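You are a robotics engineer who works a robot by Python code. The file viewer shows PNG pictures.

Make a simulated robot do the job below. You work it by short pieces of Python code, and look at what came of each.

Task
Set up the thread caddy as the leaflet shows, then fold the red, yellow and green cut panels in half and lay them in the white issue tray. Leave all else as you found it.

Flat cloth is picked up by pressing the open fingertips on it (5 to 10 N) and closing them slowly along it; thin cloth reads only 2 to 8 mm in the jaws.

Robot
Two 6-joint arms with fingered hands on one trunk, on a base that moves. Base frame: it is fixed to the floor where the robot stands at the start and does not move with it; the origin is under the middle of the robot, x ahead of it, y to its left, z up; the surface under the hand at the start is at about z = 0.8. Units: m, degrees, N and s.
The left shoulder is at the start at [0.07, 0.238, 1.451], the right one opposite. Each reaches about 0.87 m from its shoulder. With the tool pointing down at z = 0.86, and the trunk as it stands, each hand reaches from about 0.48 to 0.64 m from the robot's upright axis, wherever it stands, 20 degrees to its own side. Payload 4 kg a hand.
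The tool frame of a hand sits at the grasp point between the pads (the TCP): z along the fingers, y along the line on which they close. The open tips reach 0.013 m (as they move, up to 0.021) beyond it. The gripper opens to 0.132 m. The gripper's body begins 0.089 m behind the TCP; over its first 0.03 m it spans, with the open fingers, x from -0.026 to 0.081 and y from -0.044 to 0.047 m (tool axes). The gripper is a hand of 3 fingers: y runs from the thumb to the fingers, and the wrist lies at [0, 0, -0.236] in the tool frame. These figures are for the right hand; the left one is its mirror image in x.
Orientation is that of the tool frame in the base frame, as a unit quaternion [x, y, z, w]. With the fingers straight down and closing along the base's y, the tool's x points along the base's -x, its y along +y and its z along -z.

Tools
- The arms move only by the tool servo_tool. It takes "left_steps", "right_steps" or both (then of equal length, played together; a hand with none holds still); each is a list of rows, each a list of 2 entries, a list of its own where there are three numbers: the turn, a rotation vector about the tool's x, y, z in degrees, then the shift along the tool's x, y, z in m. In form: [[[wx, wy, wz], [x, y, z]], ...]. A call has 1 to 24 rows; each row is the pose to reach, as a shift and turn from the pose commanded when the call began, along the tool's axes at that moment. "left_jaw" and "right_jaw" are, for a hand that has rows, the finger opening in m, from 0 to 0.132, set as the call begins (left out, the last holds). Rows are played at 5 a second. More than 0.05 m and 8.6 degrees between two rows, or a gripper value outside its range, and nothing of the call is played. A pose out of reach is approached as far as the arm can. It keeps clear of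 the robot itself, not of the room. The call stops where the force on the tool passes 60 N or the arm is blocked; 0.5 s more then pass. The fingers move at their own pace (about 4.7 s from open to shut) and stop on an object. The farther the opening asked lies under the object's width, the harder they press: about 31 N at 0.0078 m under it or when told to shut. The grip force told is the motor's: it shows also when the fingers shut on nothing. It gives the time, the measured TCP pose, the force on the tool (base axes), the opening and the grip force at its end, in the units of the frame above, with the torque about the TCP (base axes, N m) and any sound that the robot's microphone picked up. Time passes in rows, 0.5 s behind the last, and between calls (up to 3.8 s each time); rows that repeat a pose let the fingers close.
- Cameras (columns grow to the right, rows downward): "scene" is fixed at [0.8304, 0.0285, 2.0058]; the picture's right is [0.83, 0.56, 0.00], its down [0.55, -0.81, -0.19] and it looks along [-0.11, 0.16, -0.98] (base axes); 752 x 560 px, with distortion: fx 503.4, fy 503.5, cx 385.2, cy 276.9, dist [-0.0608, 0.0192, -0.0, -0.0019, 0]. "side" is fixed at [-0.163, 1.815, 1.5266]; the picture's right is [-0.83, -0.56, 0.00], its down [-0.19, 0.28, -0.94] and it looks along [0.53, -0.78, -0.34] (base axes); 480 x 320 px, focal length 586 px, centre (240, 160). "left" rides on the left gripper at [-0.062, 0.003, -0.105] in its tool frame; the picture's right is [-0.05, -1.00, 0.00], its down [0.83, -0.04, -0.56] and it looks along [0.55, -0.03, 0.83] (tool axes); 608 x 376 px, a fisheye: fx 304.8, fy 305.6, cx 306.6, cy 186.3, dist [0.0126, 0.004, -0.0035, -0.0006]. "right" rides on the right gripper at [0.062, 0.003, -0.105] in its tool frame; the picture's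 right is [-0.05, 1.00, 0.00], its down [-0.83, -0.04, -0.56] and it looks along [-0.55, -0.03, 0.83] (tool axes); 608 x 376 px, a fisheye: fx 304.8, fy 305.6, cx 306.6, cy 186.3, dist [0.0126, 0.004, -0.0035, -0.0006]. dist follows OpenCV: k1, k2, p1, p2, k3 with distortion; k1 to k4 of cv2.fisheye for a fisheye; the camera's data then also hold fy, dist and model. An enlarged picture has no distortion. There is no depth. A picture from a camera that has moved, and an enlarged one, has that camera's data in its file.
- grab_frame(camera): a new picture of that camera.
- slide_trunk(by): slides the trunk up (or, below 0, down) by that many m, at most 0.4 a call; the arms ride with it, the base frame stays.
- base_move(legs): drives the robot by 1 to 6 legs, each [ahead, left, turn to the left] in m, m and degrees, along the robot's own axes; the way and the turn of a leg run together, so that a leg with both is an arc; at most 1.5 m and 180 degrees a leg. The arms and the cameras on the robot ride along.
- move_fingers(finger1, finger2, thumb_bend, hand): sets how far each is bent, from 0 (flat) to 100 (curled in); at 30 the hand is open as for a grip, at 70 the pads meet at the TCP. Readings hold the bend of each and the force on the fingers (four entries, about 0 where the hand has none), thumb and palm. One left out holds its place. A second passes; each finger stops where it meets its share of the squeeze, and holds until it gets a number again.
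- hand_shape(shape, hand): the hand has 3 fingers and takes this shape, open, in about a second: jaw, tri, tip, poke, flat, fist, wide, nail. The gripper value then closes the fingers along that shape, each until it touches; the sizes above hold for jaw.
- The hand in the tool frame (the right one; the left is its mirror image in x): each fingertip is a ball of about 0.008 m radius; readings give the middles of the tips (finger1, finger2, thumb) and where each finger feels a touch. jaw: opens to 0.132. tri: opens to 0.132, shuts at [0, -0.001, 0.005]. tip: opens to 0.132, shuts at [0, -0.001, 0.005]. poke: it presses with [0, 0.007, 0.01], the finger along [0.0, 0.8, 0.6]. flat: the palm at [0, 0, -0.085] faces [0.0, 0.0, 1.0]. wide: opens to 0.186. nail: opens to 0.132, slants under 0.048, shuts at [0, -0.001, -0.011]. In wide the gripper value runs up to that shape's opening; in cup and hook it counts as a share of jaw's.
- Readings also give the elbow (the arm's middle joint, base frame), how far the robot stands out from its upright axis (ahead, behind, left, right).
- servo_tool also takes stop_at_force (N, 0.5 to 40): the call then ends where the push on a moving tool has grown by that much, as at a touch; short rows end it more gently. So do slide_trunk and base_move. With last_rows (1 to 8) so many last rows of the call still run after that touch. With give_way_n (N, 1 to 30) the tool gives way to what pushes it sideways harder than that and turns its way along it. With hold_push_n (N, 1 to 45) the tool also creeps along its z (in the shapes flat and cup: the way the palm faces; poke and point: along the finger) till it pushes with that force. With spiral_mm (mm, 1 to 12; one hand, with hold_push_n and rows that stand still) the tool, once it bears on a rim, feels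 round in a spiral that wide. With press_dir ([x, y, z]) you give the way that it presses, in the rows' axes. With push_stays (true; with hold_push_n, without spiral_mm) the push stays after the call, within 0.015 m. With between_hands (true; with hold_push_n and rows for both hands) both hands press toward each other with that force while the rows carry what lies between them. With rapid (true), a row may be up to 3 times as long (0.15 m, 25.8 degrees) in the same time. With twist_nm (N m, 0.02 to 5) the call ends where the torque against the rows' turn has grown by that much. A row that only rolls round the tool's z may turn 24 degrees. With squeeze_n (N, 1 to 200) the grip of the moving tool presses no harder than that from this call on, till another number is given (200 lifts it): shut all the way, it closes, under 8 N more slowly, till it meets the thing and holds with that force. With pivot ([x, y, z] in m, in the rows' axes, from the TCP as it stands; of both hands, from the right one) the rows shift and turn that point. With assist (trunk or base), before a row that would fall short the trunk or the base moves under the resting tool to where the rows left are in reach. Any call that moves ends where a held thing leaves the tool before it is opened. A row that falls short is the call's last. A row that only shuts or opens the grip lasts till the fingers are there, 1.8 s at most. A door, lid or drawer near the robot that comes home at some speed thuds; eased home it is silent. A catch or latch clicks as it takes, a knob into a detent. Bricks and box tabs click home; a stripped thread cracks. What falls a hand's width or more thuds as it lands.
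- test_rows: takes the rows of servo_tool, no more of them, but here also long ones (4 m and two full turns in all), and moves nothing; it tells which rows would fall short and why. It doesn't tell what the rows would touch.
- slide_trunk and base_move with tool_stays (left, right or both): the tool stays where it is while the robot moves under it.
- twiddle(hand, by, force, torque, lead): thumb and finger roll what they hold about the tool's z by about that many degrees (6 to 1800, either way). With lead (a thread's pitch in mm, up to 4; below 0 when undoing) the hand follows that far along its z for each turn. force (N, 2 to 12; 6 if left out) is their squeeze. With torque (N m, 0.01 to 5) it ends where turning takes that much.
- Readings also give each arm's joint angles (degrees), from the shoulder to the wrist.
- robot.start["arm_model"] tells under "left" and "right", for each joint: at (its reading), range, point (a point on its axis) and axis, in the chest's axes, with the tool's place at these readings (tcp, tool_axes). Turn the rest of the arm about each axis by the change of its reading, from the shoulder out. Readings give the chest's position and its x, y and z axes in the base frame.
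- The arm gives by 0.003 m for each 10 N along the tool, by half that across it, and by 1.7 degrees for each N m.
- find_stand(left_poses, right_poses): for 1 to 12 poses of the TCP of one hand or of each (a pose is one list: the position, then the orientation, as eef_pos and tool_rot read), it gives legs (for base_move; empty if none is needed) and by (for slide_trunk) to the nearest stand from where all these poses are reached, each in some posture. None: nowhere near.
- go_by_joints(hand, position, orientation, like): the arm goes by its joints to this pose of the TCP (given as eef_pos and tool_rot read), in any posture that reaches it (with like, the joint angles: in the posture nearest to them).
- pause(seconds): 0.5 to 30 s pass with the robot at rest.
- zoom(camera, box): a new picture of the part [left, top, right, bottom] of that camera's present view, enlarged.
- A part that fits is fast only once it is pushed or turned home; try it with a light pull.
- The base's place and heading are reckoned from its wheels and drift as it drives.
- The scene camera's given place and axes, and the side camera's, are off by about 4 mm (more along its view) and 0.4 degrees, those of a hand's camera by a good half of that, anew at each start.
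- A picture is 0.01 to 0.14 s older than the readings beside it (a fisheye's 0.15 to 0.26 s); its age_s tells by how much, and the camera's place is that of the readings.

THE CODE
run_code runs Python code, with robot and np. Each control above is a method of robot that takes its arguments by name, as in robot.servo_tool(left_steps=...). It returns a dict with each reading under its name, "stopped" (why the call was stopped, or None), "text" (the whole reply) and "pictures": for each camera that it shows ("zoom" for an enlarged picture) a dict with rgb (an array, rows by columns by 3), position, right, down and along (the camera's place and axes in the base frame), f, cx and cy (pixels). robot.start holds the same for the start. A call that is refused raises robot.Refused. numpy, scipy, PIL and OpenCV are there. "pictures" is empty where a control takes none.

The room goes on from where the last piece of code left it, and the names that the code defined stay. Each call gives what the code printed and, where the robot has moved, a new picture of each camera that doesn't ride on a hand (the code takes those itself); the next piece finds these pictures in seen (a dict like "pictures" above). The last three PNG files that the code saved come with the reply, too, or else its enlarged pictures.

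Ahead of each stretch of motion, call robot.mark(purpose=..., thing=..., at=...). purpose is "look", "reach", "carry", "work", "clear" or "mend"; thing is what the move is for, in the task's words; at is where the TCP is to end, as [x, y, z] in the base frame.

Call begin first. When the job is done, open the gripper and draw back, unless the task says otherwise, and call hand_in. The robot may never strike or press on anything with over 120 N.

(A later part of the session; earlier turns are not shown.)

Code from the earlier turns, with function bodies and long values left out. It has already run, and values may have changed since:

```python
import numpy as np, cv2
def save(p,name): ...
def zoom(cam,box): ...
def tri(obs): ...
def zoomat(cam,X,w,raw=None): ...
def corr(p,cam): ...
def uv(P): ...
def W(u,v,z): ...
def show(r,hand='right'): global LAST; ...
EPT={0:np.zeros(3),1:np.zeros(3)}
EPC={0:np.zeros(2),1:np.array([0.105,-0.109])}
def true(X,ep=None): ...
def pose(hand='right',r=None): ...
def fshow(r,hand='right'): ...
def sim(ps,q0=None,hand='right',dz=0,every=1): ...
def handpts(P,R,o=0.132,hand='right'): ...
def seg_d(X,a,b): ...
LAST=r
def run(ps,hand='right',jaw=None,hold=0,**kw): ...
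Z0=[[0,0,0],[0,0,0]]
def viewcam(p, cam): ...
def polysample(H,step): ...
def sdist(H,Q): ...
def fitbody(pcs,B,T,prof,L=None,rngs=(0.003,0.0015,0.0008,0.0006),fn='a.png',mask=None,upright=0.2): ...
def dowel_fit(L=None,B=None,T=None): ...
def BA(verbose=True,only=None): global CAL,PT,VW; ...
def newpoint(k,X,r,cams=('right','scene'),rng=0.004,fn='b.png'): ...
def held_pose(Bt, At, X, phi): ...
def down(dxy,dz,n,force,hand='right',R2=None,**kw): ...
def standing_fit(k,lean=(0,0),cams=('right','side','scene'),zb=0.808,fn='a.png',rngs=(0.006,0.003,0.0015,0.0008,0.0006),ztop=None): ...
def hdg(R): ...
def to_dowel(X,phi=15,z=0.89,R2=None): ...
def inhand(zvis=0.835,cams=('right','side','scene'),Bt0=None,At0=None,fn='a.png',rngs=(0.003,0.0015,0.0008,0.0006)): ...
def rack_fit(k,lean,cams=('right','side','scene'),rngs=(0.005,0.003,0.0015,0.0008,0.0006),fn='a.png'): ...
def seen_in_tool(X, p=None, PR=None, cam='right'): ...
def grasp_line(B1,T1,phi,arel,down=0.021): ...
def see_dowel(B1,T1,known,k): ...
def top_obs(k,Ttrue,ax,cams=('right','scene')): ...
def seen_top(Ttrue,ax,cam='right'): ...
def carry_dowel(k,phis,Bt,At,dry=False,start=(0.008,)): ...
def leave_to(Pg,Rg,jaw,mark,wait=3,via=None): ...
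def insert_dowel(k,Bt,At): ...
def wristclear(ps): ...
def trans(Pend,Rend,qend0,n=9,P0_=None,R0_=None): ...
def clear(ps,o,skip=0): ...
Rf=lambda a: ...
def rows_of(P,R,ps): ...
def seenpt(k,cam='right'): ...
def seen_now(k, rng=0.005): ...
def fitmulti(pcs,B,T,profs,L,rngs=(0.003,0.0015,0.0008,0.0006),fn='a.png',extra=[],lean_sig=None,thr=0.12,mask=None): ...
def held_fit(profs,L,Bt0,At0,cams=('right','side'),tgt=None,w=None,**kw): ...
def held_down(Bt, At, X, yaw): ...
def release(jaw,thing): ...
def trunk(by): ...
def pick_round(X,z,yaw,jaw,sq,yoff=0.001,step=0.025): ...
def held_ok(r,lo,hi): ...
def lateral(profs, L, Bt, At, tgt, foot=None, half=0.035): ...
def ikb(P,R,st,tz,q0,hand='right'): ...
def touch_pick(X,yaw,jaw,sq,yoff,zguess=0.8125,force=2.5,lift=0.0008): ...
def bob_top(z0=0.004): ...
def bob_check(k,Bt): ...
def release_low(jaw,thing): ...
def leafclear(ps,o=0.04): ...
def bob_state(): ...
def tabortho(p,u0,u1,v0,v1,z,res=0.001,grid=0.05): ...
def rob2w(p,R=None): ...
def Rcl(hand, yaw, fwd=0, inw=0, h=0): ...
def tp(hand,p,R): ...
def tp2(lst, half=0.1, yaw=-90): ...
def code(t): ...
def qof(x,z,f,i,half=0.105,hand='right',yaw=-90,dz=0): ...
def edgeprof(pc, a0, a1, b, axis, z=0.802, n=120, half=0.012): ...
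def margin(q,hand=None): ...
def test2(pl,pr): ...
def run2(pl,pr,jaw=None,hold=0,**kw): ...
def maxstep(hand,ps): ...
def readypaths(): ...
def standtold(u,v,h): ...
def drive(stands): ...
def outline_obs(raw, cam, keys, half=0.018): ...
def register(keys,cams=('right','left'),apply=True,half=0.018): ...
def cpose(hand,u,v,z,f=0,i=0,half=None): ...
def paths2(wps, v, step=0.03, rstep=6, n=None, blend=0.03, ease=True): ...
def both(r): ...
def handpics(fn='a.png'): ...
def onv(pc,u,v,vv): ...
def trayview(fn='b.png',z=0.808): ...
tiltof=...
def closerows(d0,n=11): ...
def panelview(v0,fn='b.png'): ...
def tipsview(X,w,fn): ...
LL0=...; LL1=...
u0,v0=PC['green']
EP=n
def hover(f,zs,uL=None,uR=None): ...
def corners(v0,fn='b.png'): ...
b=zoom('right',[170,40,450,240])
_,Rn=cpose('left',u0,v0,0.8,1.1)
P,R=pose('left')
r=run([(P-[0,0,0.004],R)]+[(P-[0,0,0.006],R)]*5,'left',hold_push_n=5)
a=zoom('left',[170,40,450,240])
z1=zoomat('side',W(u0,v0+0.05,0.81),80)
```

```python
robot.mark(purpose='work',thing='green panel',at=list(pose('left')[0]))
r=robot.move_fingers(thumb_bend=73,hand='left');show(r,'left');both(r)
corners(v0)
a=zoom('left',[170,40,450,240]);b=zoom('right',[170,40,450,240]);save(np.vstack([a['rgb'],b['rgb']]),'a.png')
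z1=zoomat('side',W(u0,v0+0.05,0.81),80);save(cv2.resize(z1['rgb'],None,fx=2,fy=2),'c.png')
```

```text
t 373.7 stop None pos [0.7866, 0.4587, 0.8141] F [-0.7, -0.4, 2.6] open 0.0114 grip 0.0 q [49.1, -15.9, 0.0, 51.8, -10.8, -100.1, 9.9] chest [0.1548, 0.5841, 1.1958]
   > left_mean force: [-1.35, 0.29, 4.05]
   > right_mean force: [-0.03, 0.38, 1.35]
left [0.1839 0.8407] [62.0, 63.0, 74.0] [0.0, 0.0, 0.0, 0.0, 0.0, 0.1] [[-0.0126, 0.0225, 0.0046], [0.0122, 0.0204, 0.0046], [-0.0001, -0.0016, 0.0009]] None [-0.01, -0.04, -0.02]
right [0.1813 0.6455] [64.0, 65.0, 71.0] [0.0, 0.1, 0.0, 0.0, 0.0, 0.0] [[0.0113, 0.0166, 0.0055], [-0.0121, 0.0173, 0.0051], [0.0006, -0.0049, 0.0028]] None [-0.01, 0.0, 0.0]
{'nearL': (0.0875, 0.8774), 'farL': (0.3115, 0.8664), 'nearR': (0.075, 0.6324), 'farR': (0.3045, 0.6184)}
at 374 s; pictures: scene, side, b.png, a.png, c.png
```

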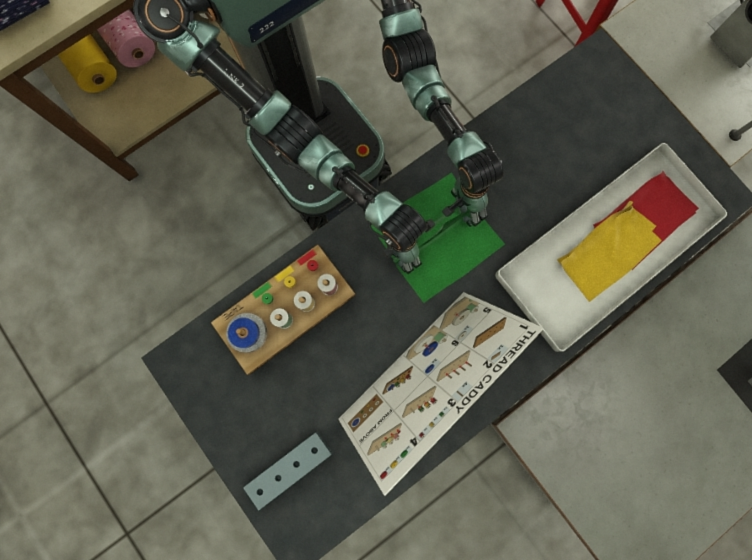

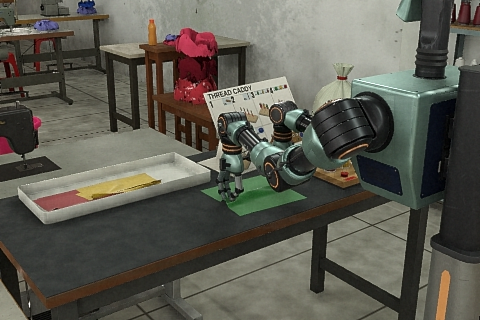

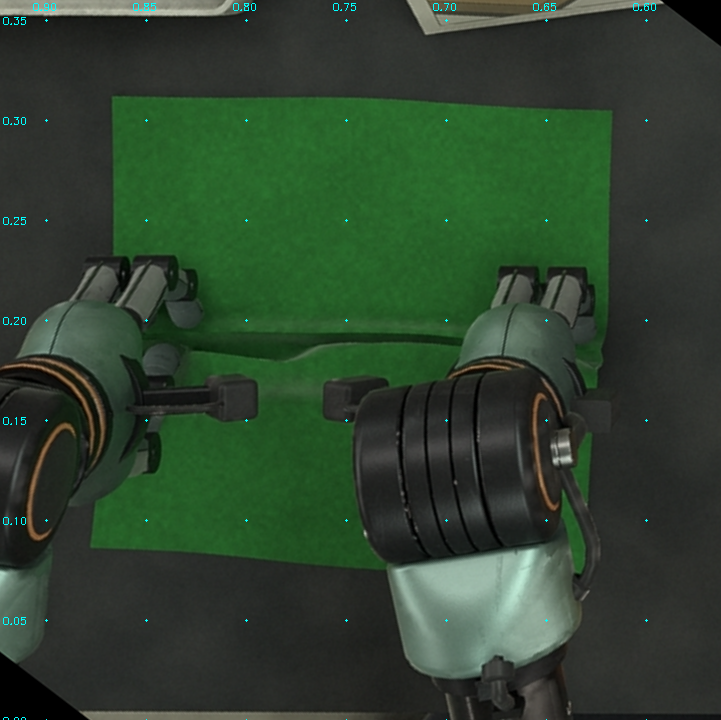

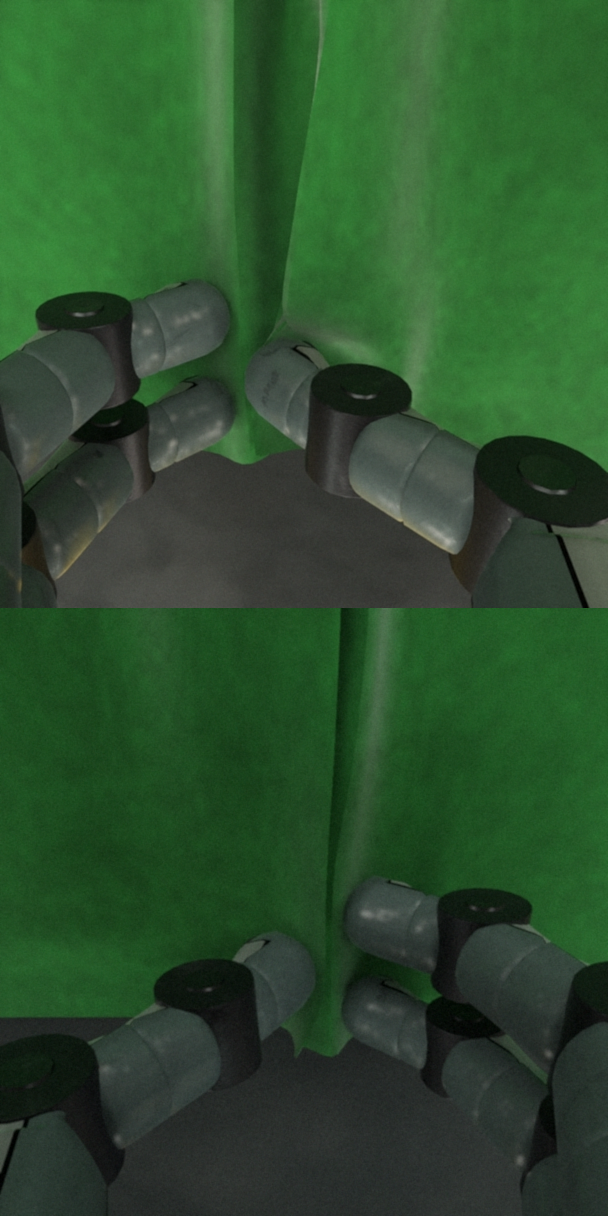

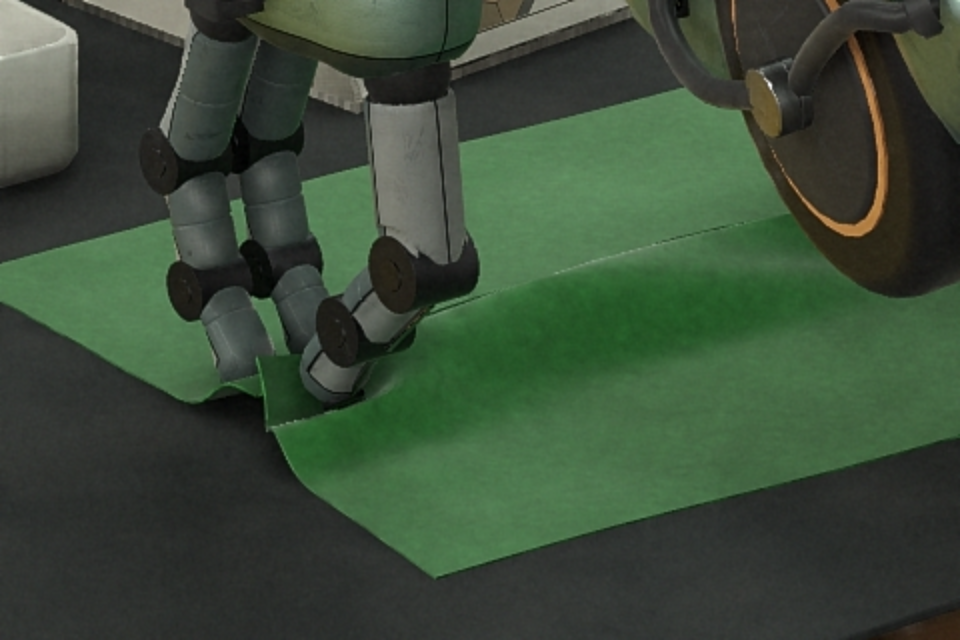

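```python
r=robot.servo_tool(left_steps=[Z0]*4,right_steps=[Z0]*4,left_jaw=0,right_jaw=0,hold_push_n=3,squeeze_n=15);show(r,'left');show(r);both(r)
corners(v0)
a=zoom('left',[170,40,450,240]);b=zoom('right',[170,40,450,240]);save(np.vstack([a['rgb'],b['rgb']]),'a.png')
z1=zoomat('side',W(u0,v0+0.05,0.81),80);save(cv2.resize(z1['rgb'],None,fx=2,fy=2),'c.png')
```

```text
t 376.1 stop None pos [0.7869, 0.4589, 0.8164] F [1.2, -1.5, 3.4] open 0.0 grip 15.2 q [49.1, -15.9, 0.0, 52.2, -10.8, -100.4, 9.9] chest [0.1549, 0.5841, 1.1958]
   > left_mean force: [1.04, -1.31, 2.84]
   > right_mean force: [0.12, 0.74, 2.88]
t 376.1 stop None pos [0.7193, 0.2756, 0.8165] F [0.3, 0.6, 2.8] open 0.0 grip 15.6 q [48.8, -14.4, 0.0, 53.3, -9.6, -102.1, 9.3] chest [0.1549, 0.5841, 1.1958]
   > left_mean force: [1.04, -1.31, 2.84]
   > right_mean force: [0.12, 0.74, 2.88]
left [0.1841 0.841 ] [68.0, 69.0, 70.0] [0.1, 0.1, 0.1, 0.0, 0.1, 0.0] [[-0.0117, 0.011, 0.0058], [0.0125, 0.009, 0.0061], [0.0003, -0.0022, 0.005]] None [0.0, -0.04, -0.02]
right [0.1814 0.6456] [69.0, 68.0, 70.0] [0.0, 0.1, 0.0, 0.0, 0.0, 0.0] [[0.0118, 0.0087, 0.0064], [-0.012, 0.0105, 0.0064], [0.0, -0.0054, 0.0043]] None [0.01, 0.02, -0.01]
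{'nearL': (0.0875, 0.8774), 'farL': (0.2985, 0.8624), 'nearR': (0.0745, 0.6329), 'farR': (0.2905, 0.6169)}
at 376 s; pictures: scene, side, b.png, a.png, c.png
```

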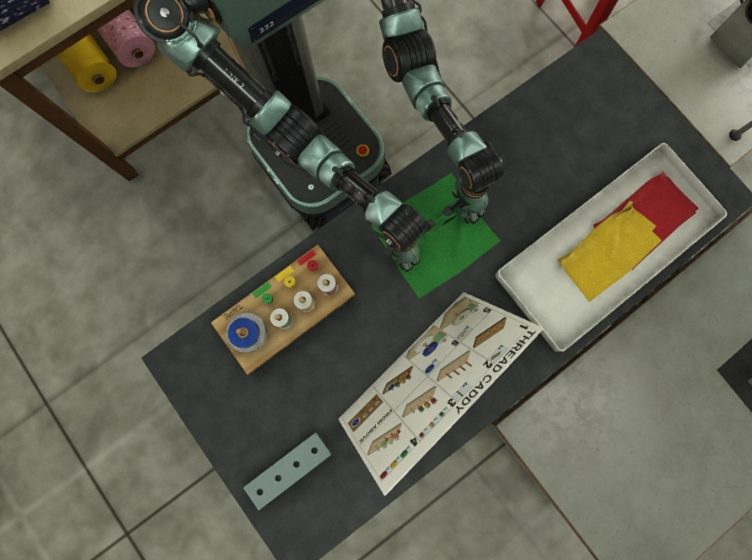

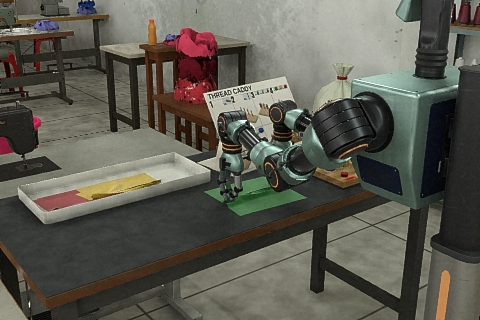

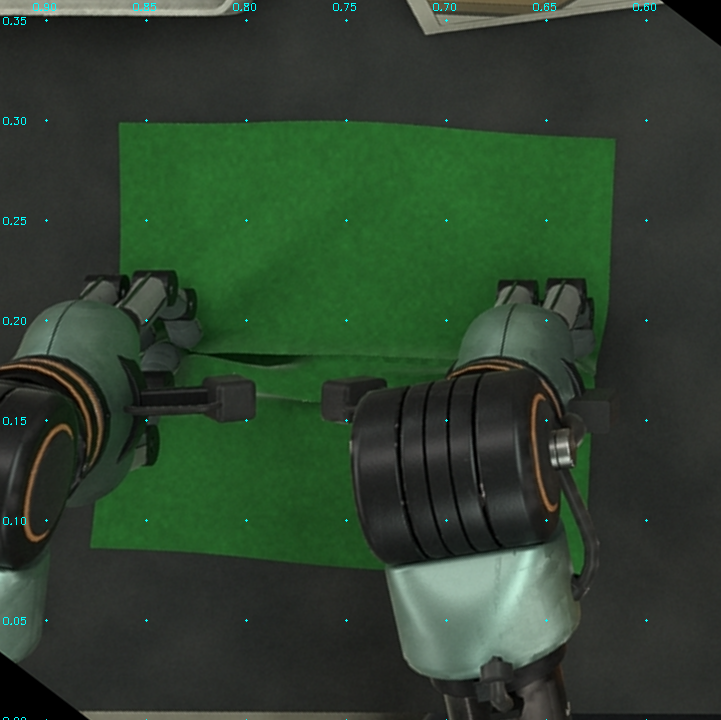

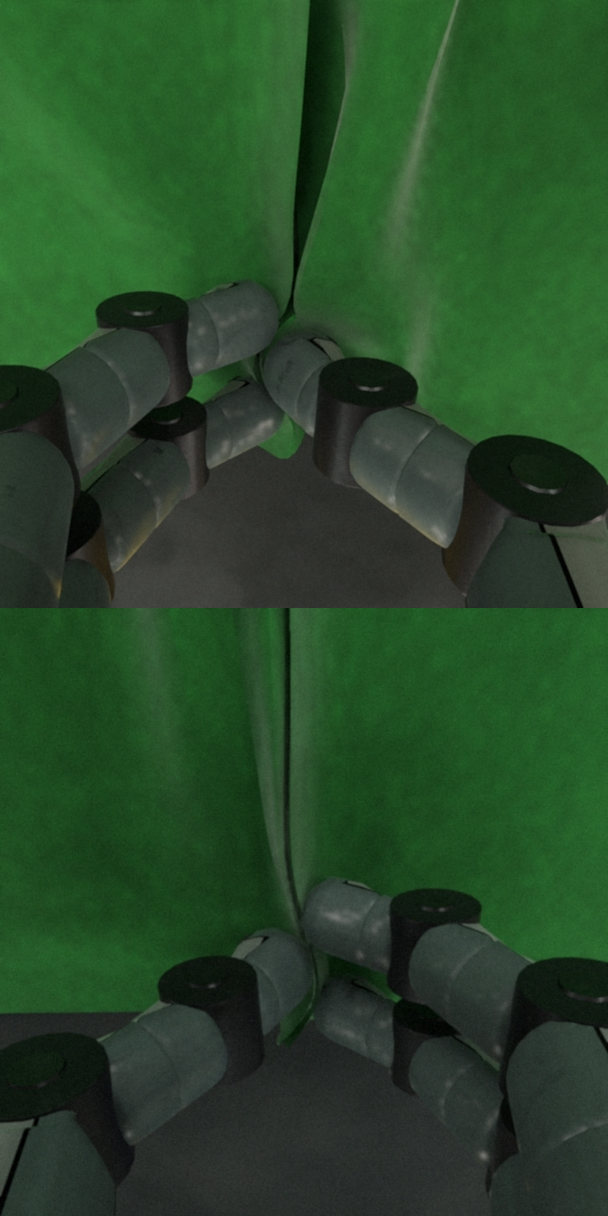

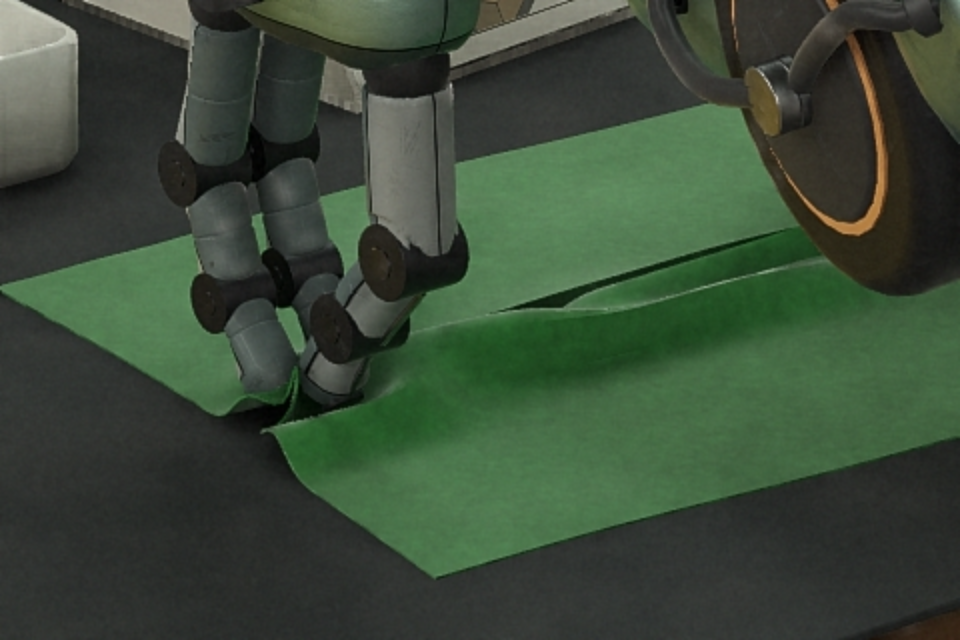

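```python
HALF=0.0977;vg=0.7433
robot.mark(purpose='work',thing='green panel',at=list(cpose('right',0.28,vg,1.003)[0]))
pl,pr=paths2([(0.183,0.83,1.5),(0.187,0.865,6)],vg,n=5);t=test2(pl,pr);print(t)
if 'every row' in t:
    r=run2(pl,pr);both(r)
    corners(v0)
    a=zoom('left',[170,40,450,240]);b=zoom('right',[170,40,450,240]);save(np.vstack([a['rgb'],b['rgb']]),'a.png')
    z1=zoomat('side',W(u0,v0+0.05,0.83),90);save(cv2.resize(z1['rgb'],None,fx=2,fy=2),'c.png')
```

```text
every row is in reach
t 377.6 stop None pos [0.7888, 0.4583, 0.8629] F [-0.5, -1.2, -0.3] open 0.0 grip 15.1 q [47.4, -17.4, 0.0, 63.4, -13.2, -105.6, 8.1] chest [0.1555, 0.5841, 1.1958]
t 377.6 stop None pos [0.7246, 0.2739, 0.8632] F [0.6, 1.2, -0.1] open 0.0 grip 15.3 q [47.2, -16.0, 0.0, 64.3, -12.6, -106.3, 7.2] chest [0.1555, 0.5841, 1.1958]
left [0.1861 0.8411] [68.0, 69.0, 70.0] [0.1, 0.1, 0.0, 0.0, 0.1, 0.1] [[-0.0117, 0.011, 0.0058], [0.0125, 0.009, 0.0061], [0.0003, -0.0014, 0.0045]] None [0.0, -0.02, -0.01]
right [0.187  0.6458] [69.0, 68.0, 70.0] [0.0, 0.0, 0.0, 0.0, 0.0, 0.1] [[0.0118, 0.0087, 0.0064], [-0.012, 0.0105, 0.0064], [0.0, -0.0054, 0.0043]] None [0.02, 0.04, -0.01]
{'nearL': (0.102, 0.8764), 'farL': (0.282, 0.8684), 'nearR': (0.094, 0.6289), 'farR': (0.2795, 0.6204)}
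at 378 s; pictures: scene, side, b.png, a.png, c.png
```

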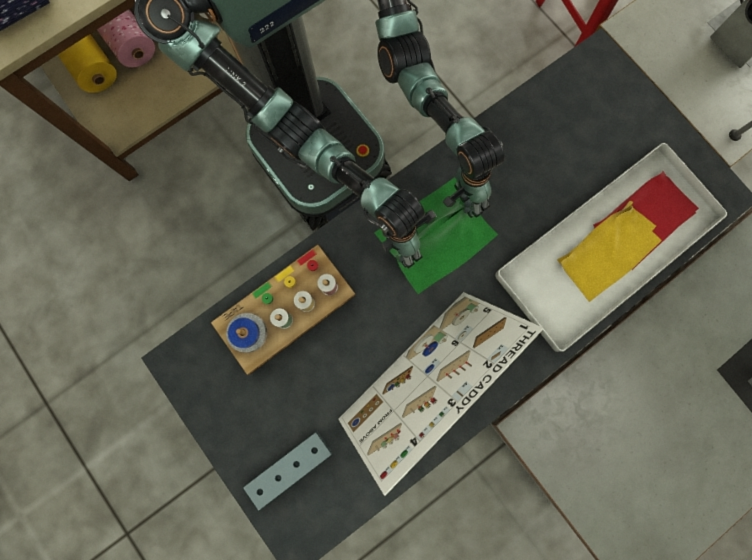

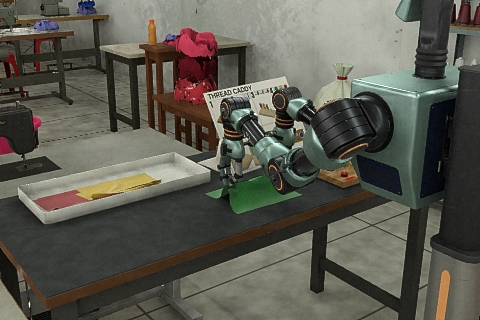

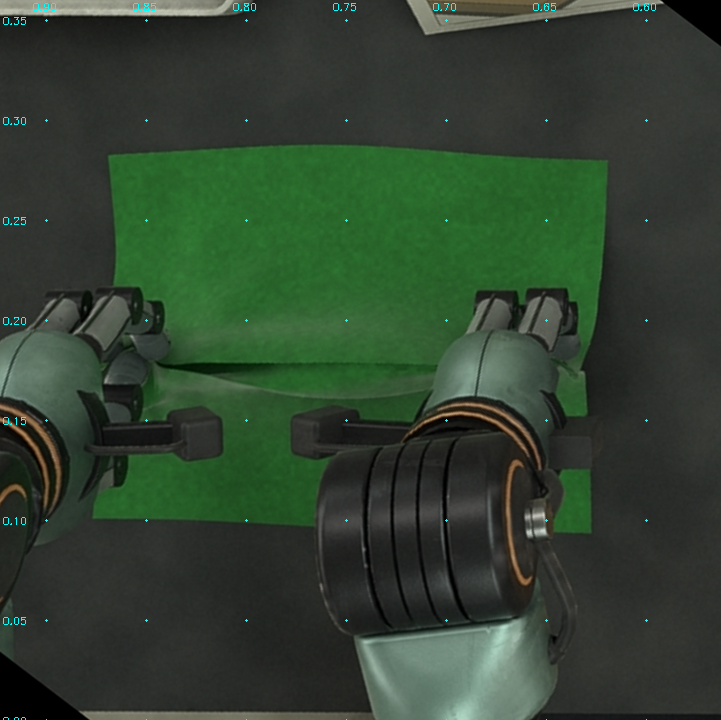

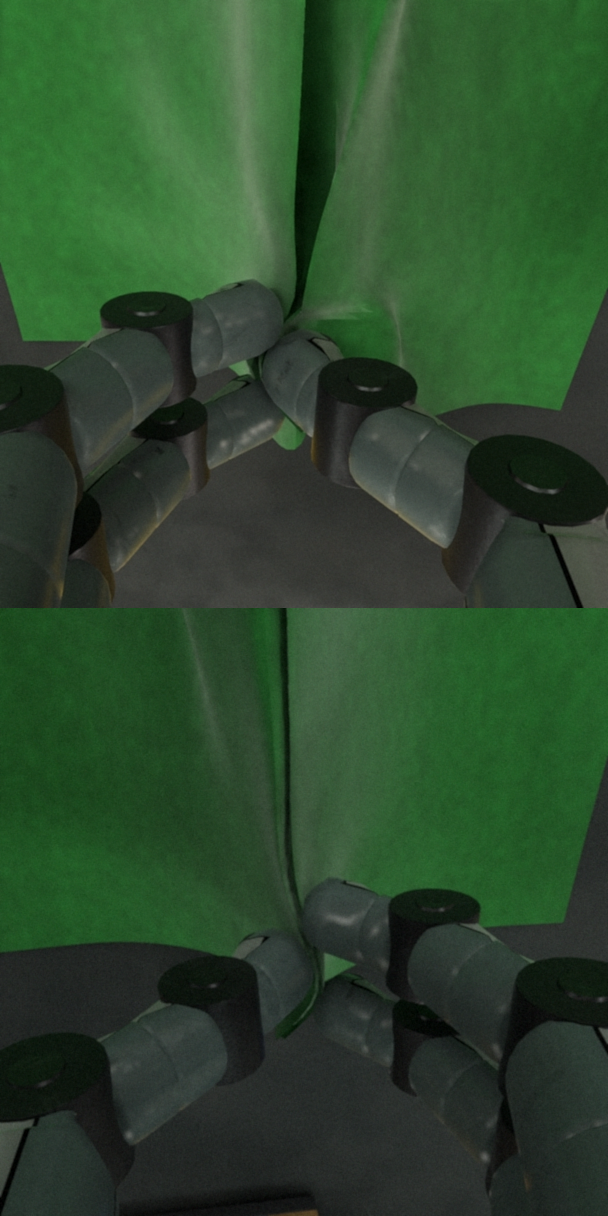

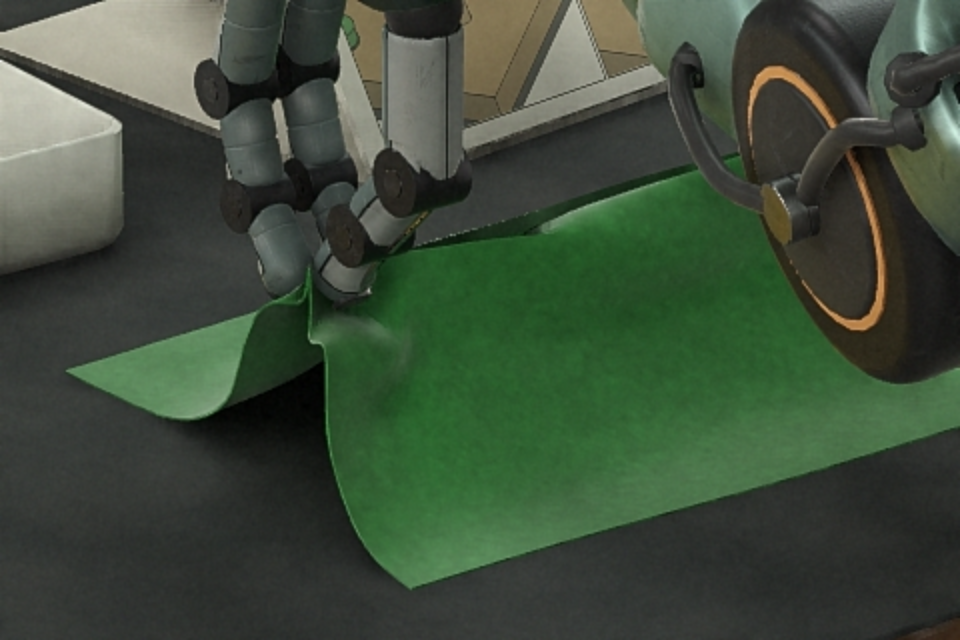

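```python
HALF=0.0965
pl,pr=paths2([(0.226,0.93,18),(0.283,1.003,31)],vg,step=0.018,rstep=4);t=test2(pl,pr);print(len(pl),t)
if 'every row' in t:
    r=run2(pl,pr);both(r)
    a=zoom('left',[220,0,460,200]);b=zoom('right',[150,0,390,200]);save(np.hstack([a['rgb'],b['rgb']]),'a.png')
    pcc=tipsview(W(0.29,vg,0.93),200,'b.png')
    z1=zoomat('side',W(0.29,vg+0.05,0.93),110);save(cv2.resize(z1['rgb'],None,fx=2,fy=2),'c.png')
```

```text
11 every row is in reach
t 380.2 stop None pos [0.8801, 0.424, 1.0032] F [-0.6, -0.3, -0.4] open 0.0 grip 15.2 q [56.9, -18.3, 0.0, 66.5, -16.4, -93.2, 6.8] chest [0.1557, 0.5839, 1.1958]
t 380.2 stop None pos [0.8158, 0.2419, 1.0029] F [0.4, 0.4, -0.1] open 0.0 grip 15.0 q [56.4, -16.6, 0.0, 68.1, -15.0, -94.1, 6.3] chest [0.1557, 0.5839, 1.1958]
left [0.2836 0.8391] [69.0, 69.0, 70.0] [0.0, 0.1, 0.1, 0.0, 0.1, 0.0] [[-0.0123, 0.0096, 0.0051], [0.0125, 0.009, 0.0061], [0.0003, -0.0014, 0.0045]] None [-0.04, -0.06, -0.04]
right [0.2836 0.646 ] [70.0, 70.0, 70.0] [0.0, 0.0, 0.1, 0.0, 0.1, 0.0] [[0.0121, 0.0084, 0.0062], [-0.0113, 0.0077, 0.0042], [-0.0006, -0.0035, 0.0041]] None [0.04, 0.04, 0.0]
at 381 s; pictures: scene, side, a.png, b.png, c.png
```

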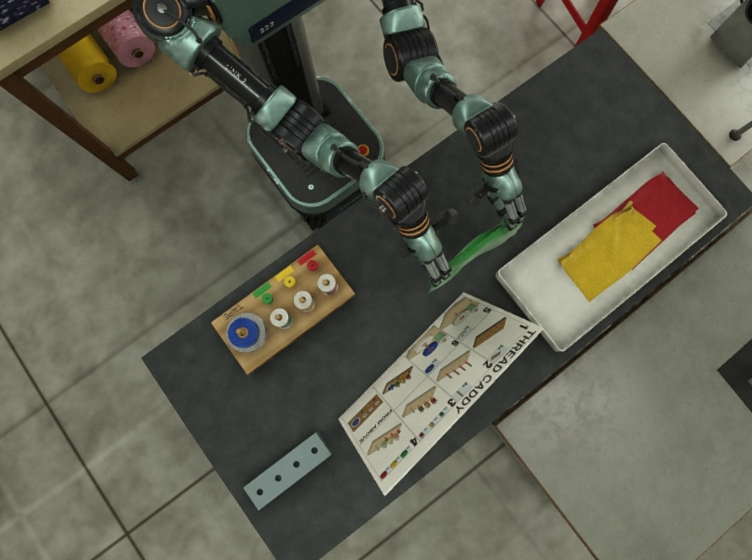

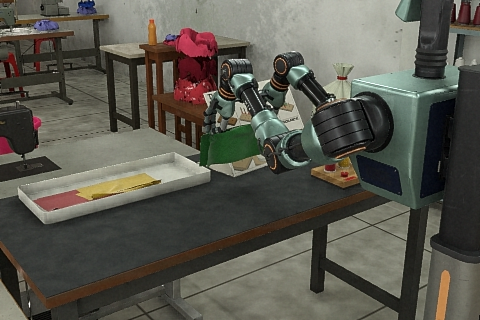

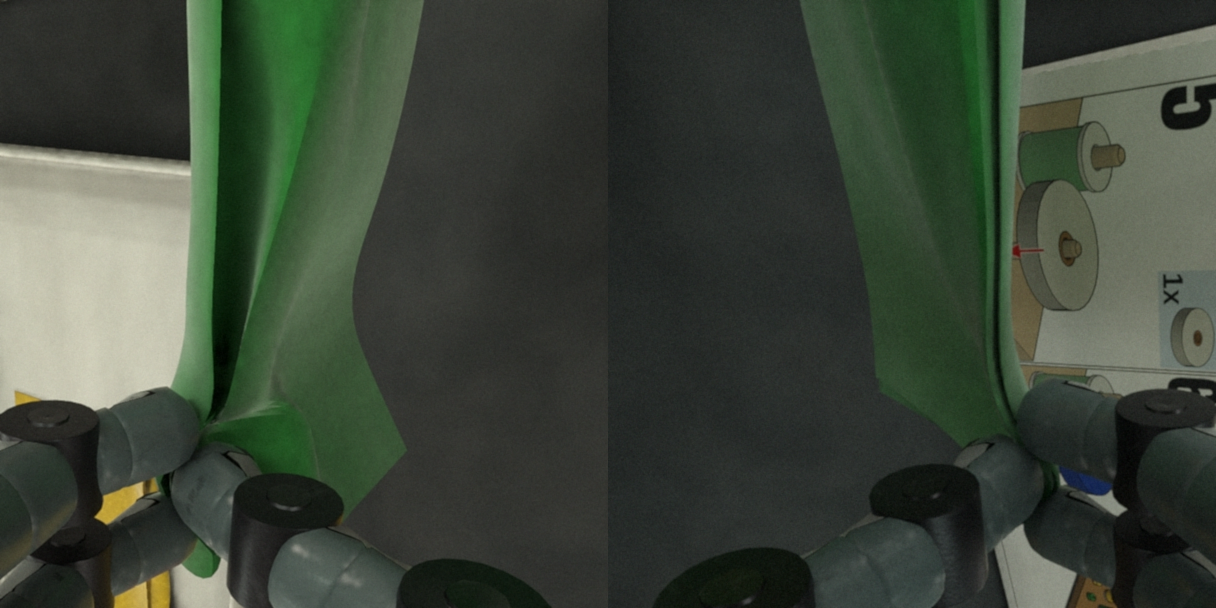

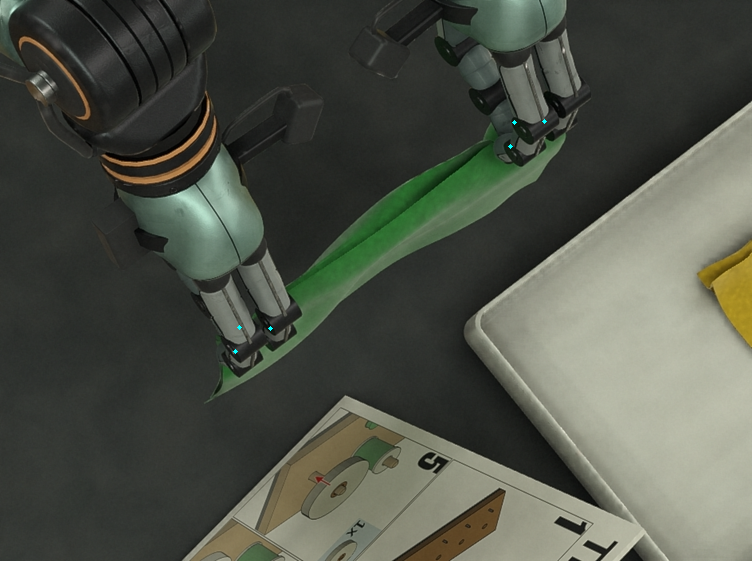

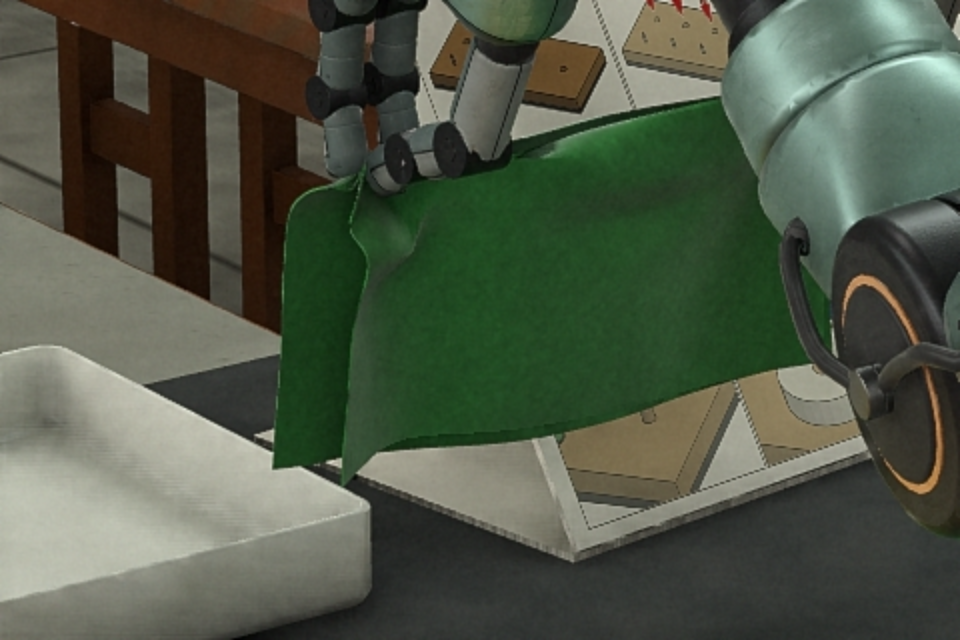

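```python
pcs=corr(z1,'side');pl_=viewcam(a,'left');pr_=viewcam(b,'right')
X,e=tri([(pcs,343/2,485/2),(pl_,406,449)]);print('near-left',uv(X),X[2],e)
X,e=tri([(pcs,273/2,468/2),(pcc,537,181)]);print('far-left',uv(X),X[2],e)
X,e=tri([(pr_,880-608,391),(pcc,204,404)]);print('right',uv(X),X[2],e)
VG=0.942
robot.mark(purpose='carry',thing='green panel',at=list(cpose('right',0.43,VG,0.83)[0]))
r=drive([(-0.44,0.90,0),(-0.252,VG+0.004,0)])
n=EP+1;EPT[n]=EPT[EP].copy();EPC[n]=EPC[EP].copy();EP=n
both(r);print(uv(true(np.r_[LAST['robot x, y, heading'][:2],0])))
pcc=tipsview(W(0.48,VG,0.92),200,'b.png')
z1=zoomat('side',W(0.48,VG+0.05,0.90),110);save(cv2.resize(z1['rgb'],None,fx=2,fy=2),'c.png')
a=zoom('left',[220,0,460,200]);b=zoom('right',[150,0,390,200]);save(np.hstack([a['rgb'],b['rgb']]),'a.png')
```

```text
near-left [0.2698 0.8698] 0.8906097817490509 [0.0007522873136793991, 0.0007522873136793085]
far-left [0.3127 0.8707] 0.8841926252048395 [0.0002201629177677367, 0.00022016291776785806]
right [0.2978 0.6231] 0.8775716258222983 [0.0008767739764973482, 0.0008767739764974703]
[[ 0.019  0.15  -0.043]
 [ 0.188  0.046  0.   ]] to [  0.4106   0.7031 -19.4429]
t 384.1 stop None pos [1.0751, 0.3596, 1.0036] F [0.4, 0.2, 0.1] open 0.0 grip 15.2 q [56.3, -16.6, 0.0, 68.3, -15.0, -94.2, 6.2] chest [0.4151, 0.7008, 1.1958]
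[0.412, 0.7024, -19.2]
left [0.4889 1.0364] [69.0, 69.0, 70.0] [0.1, 0.1, 0.0, 0.0, 0.0, 0.0] [[-0.0123, 0.0096, 0.0051], [0.0125, 0.009, 0.0061], [0.0003, -0.0014, 0.0045]] None [-0.01, -0.02, -0.02]
right [0.489  0.8433] [70.0, 70.0, 70.0] [0.0, 0.0, 0.0, 0.0, 0.0, 0.1] [[0.0121, 0.0084, 0.0062], [-0.0113, 0.0077, 0.0042], [-0.0006, -0.0035, 0.0041]] None [0.08, 0.04, 0.03]
[-0.2504  0.9458]
at 386 s; pictures: scene, side, b.png, c.png, a.png
```

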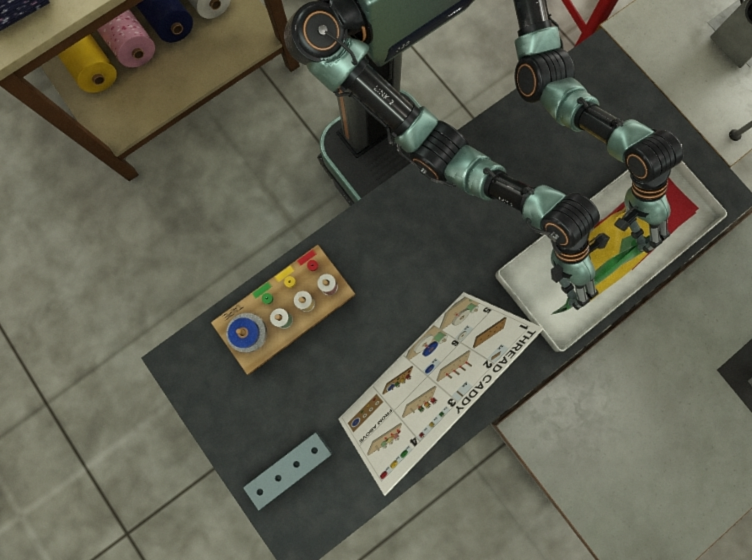

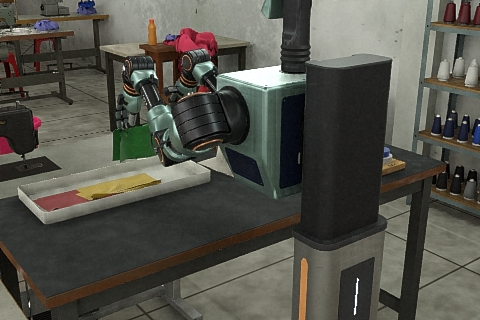

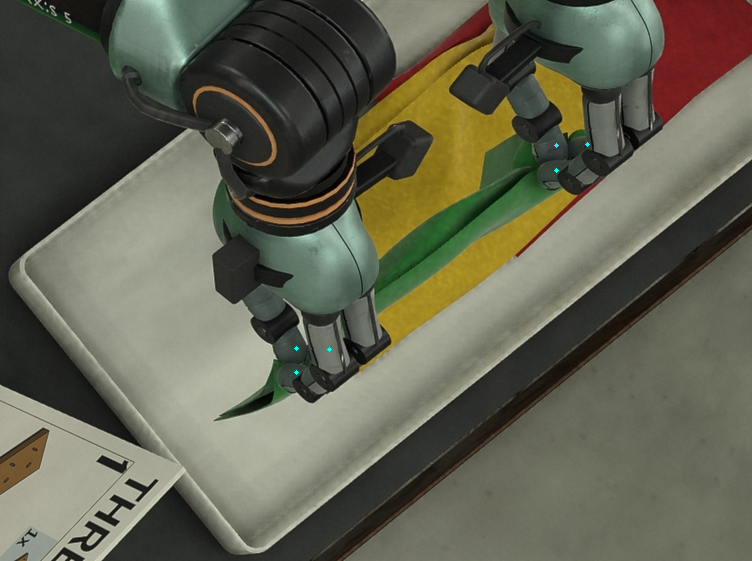

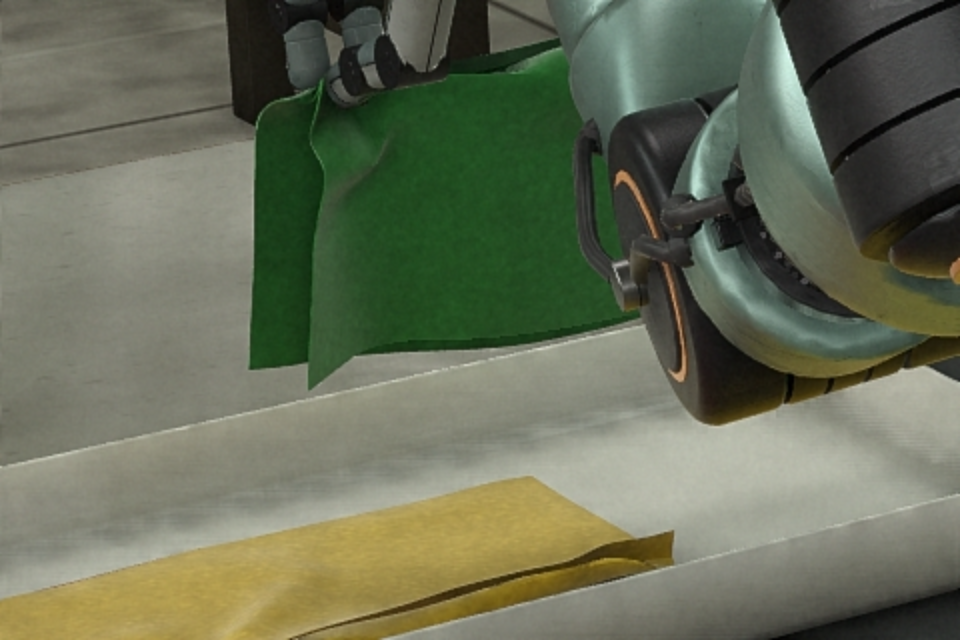

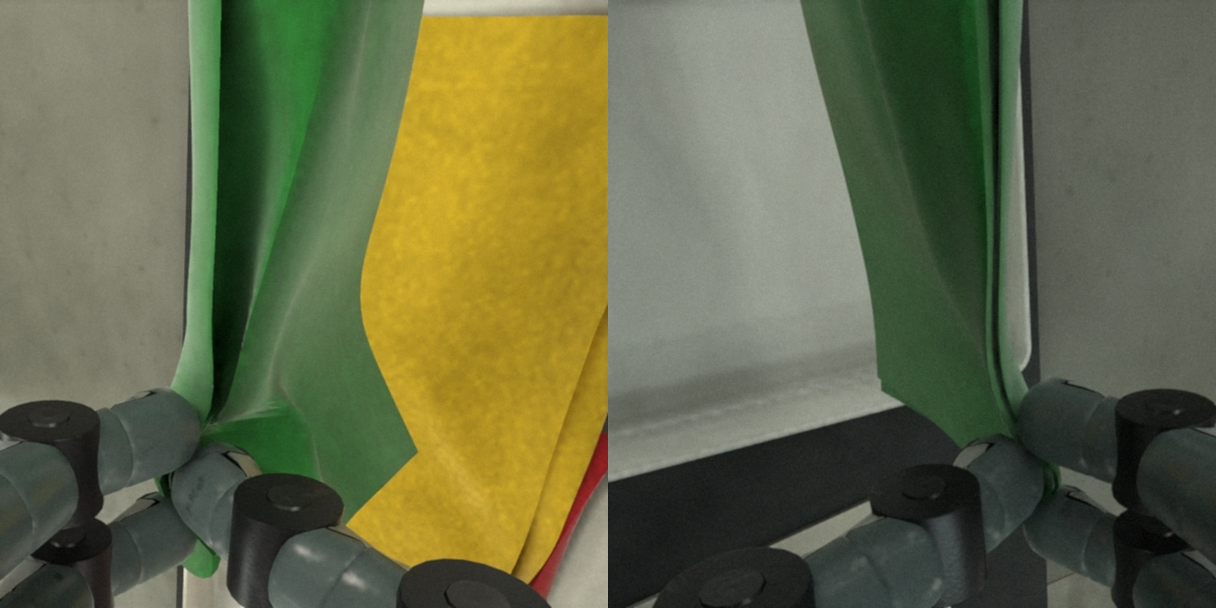

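```python
LAY=[(0.562,0.975,42),(0.566,0.930,43),(0.535,0.909,38),(0.478,0.872,27),(0.421,0.838,13)]
pl,pr=paths2(LAY,VG,step=0.015,rstep=4,blend=0.02);t=test2(pl,pr);print(len(pl),t)
sim(pr,every=4)
print('leaflet',min(seg_d(true(handpts(p_,r_,0.02)),LL0,LL1).min() for p_,r_ in pr))
if 'every row' in t and len(pl)<=24:
    robot.mark(purpose='carry',thing='green panel',at=list(pr[-1][0]))
    r=run2(pl,pr);both(r)
    handpics()
    z1=zoomat('scene',W(0.48,VG,0.82),200);save(z1['rgb'],'b.png')
    z1=zoomat('side',W(0.47,VG+0.08,0.83),90);save(cv2.resize(z1['rgb'],None,fx=2,fy=2),'c.png')
```

```text
21 every row is in reach
0 [1.082 0.358 1.001] [ 57. -16.  66. -15. -91.   7.] m 7 
4 [1.133 0.341 0.979] [ 59. -15.  54. -15. -74.   9.] m 8 
8 [1.142 0.338 0.927] [ 56. -14.  49. -16. -64.  11.] m 9 
12 [1.097 0.354 0.894] [ 50. -15.  57. -15. -75.   9.] m 8 
16 [1.051 0.37  0.863] [ 47. -16.  61. -15. -86.   8.] m 7 
20 [1.012 0.384 0.838] [ 46. -16.  61. -13. -94.   8.] m 7 
leaflet 0.06058837708965078
t 390.2 stop None pos [1.0763, 0.5661, 0.8376] F [0.0, -0.9, 0.3] open 0.0 grip 15.0 q [45.6, -17.1, 0.0, 61.0, -14.4, -94.2, 8.0] chest [0.4151, 0.7008, 1.1958]
t 390.2 stop None pos [1.0122, 0.3845, 0.8382] F [0.3, 0.5, 0.2] open 0.0 grip 15.0 q [45.2, -16.0, 0.0, 62.2, -13.6, -95.1, 7.6] chest [0.4151, 0.7008, 1.1958]
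left [0.4214 1.0384] [69.0, 69.0, 70.0] [0.0, 0.2, 0.1, 0.1, 0.0, 0.1] [[-0.0121, 0.0092, 0.0052], [0.0125, 0.009, 0.0061], [0.0003, -0.0014, 0.0045]] None [0.03, 0.01, 0.0]
right [0.4214 0.8458] [70.0, 70.0, 70.0] [0.0, 0.1, 0.0, 0.1, 0.1, 0.1] [[0.0121, 0.0084, 0.0062], [-0.0113, 0.0077, 0.0042], [-0.0006, -0.0035, 0.0041]] None [0.04, 0.02, 0.0]
at 390 s; pictures: scene, side, a.png, b.png, c.png
```

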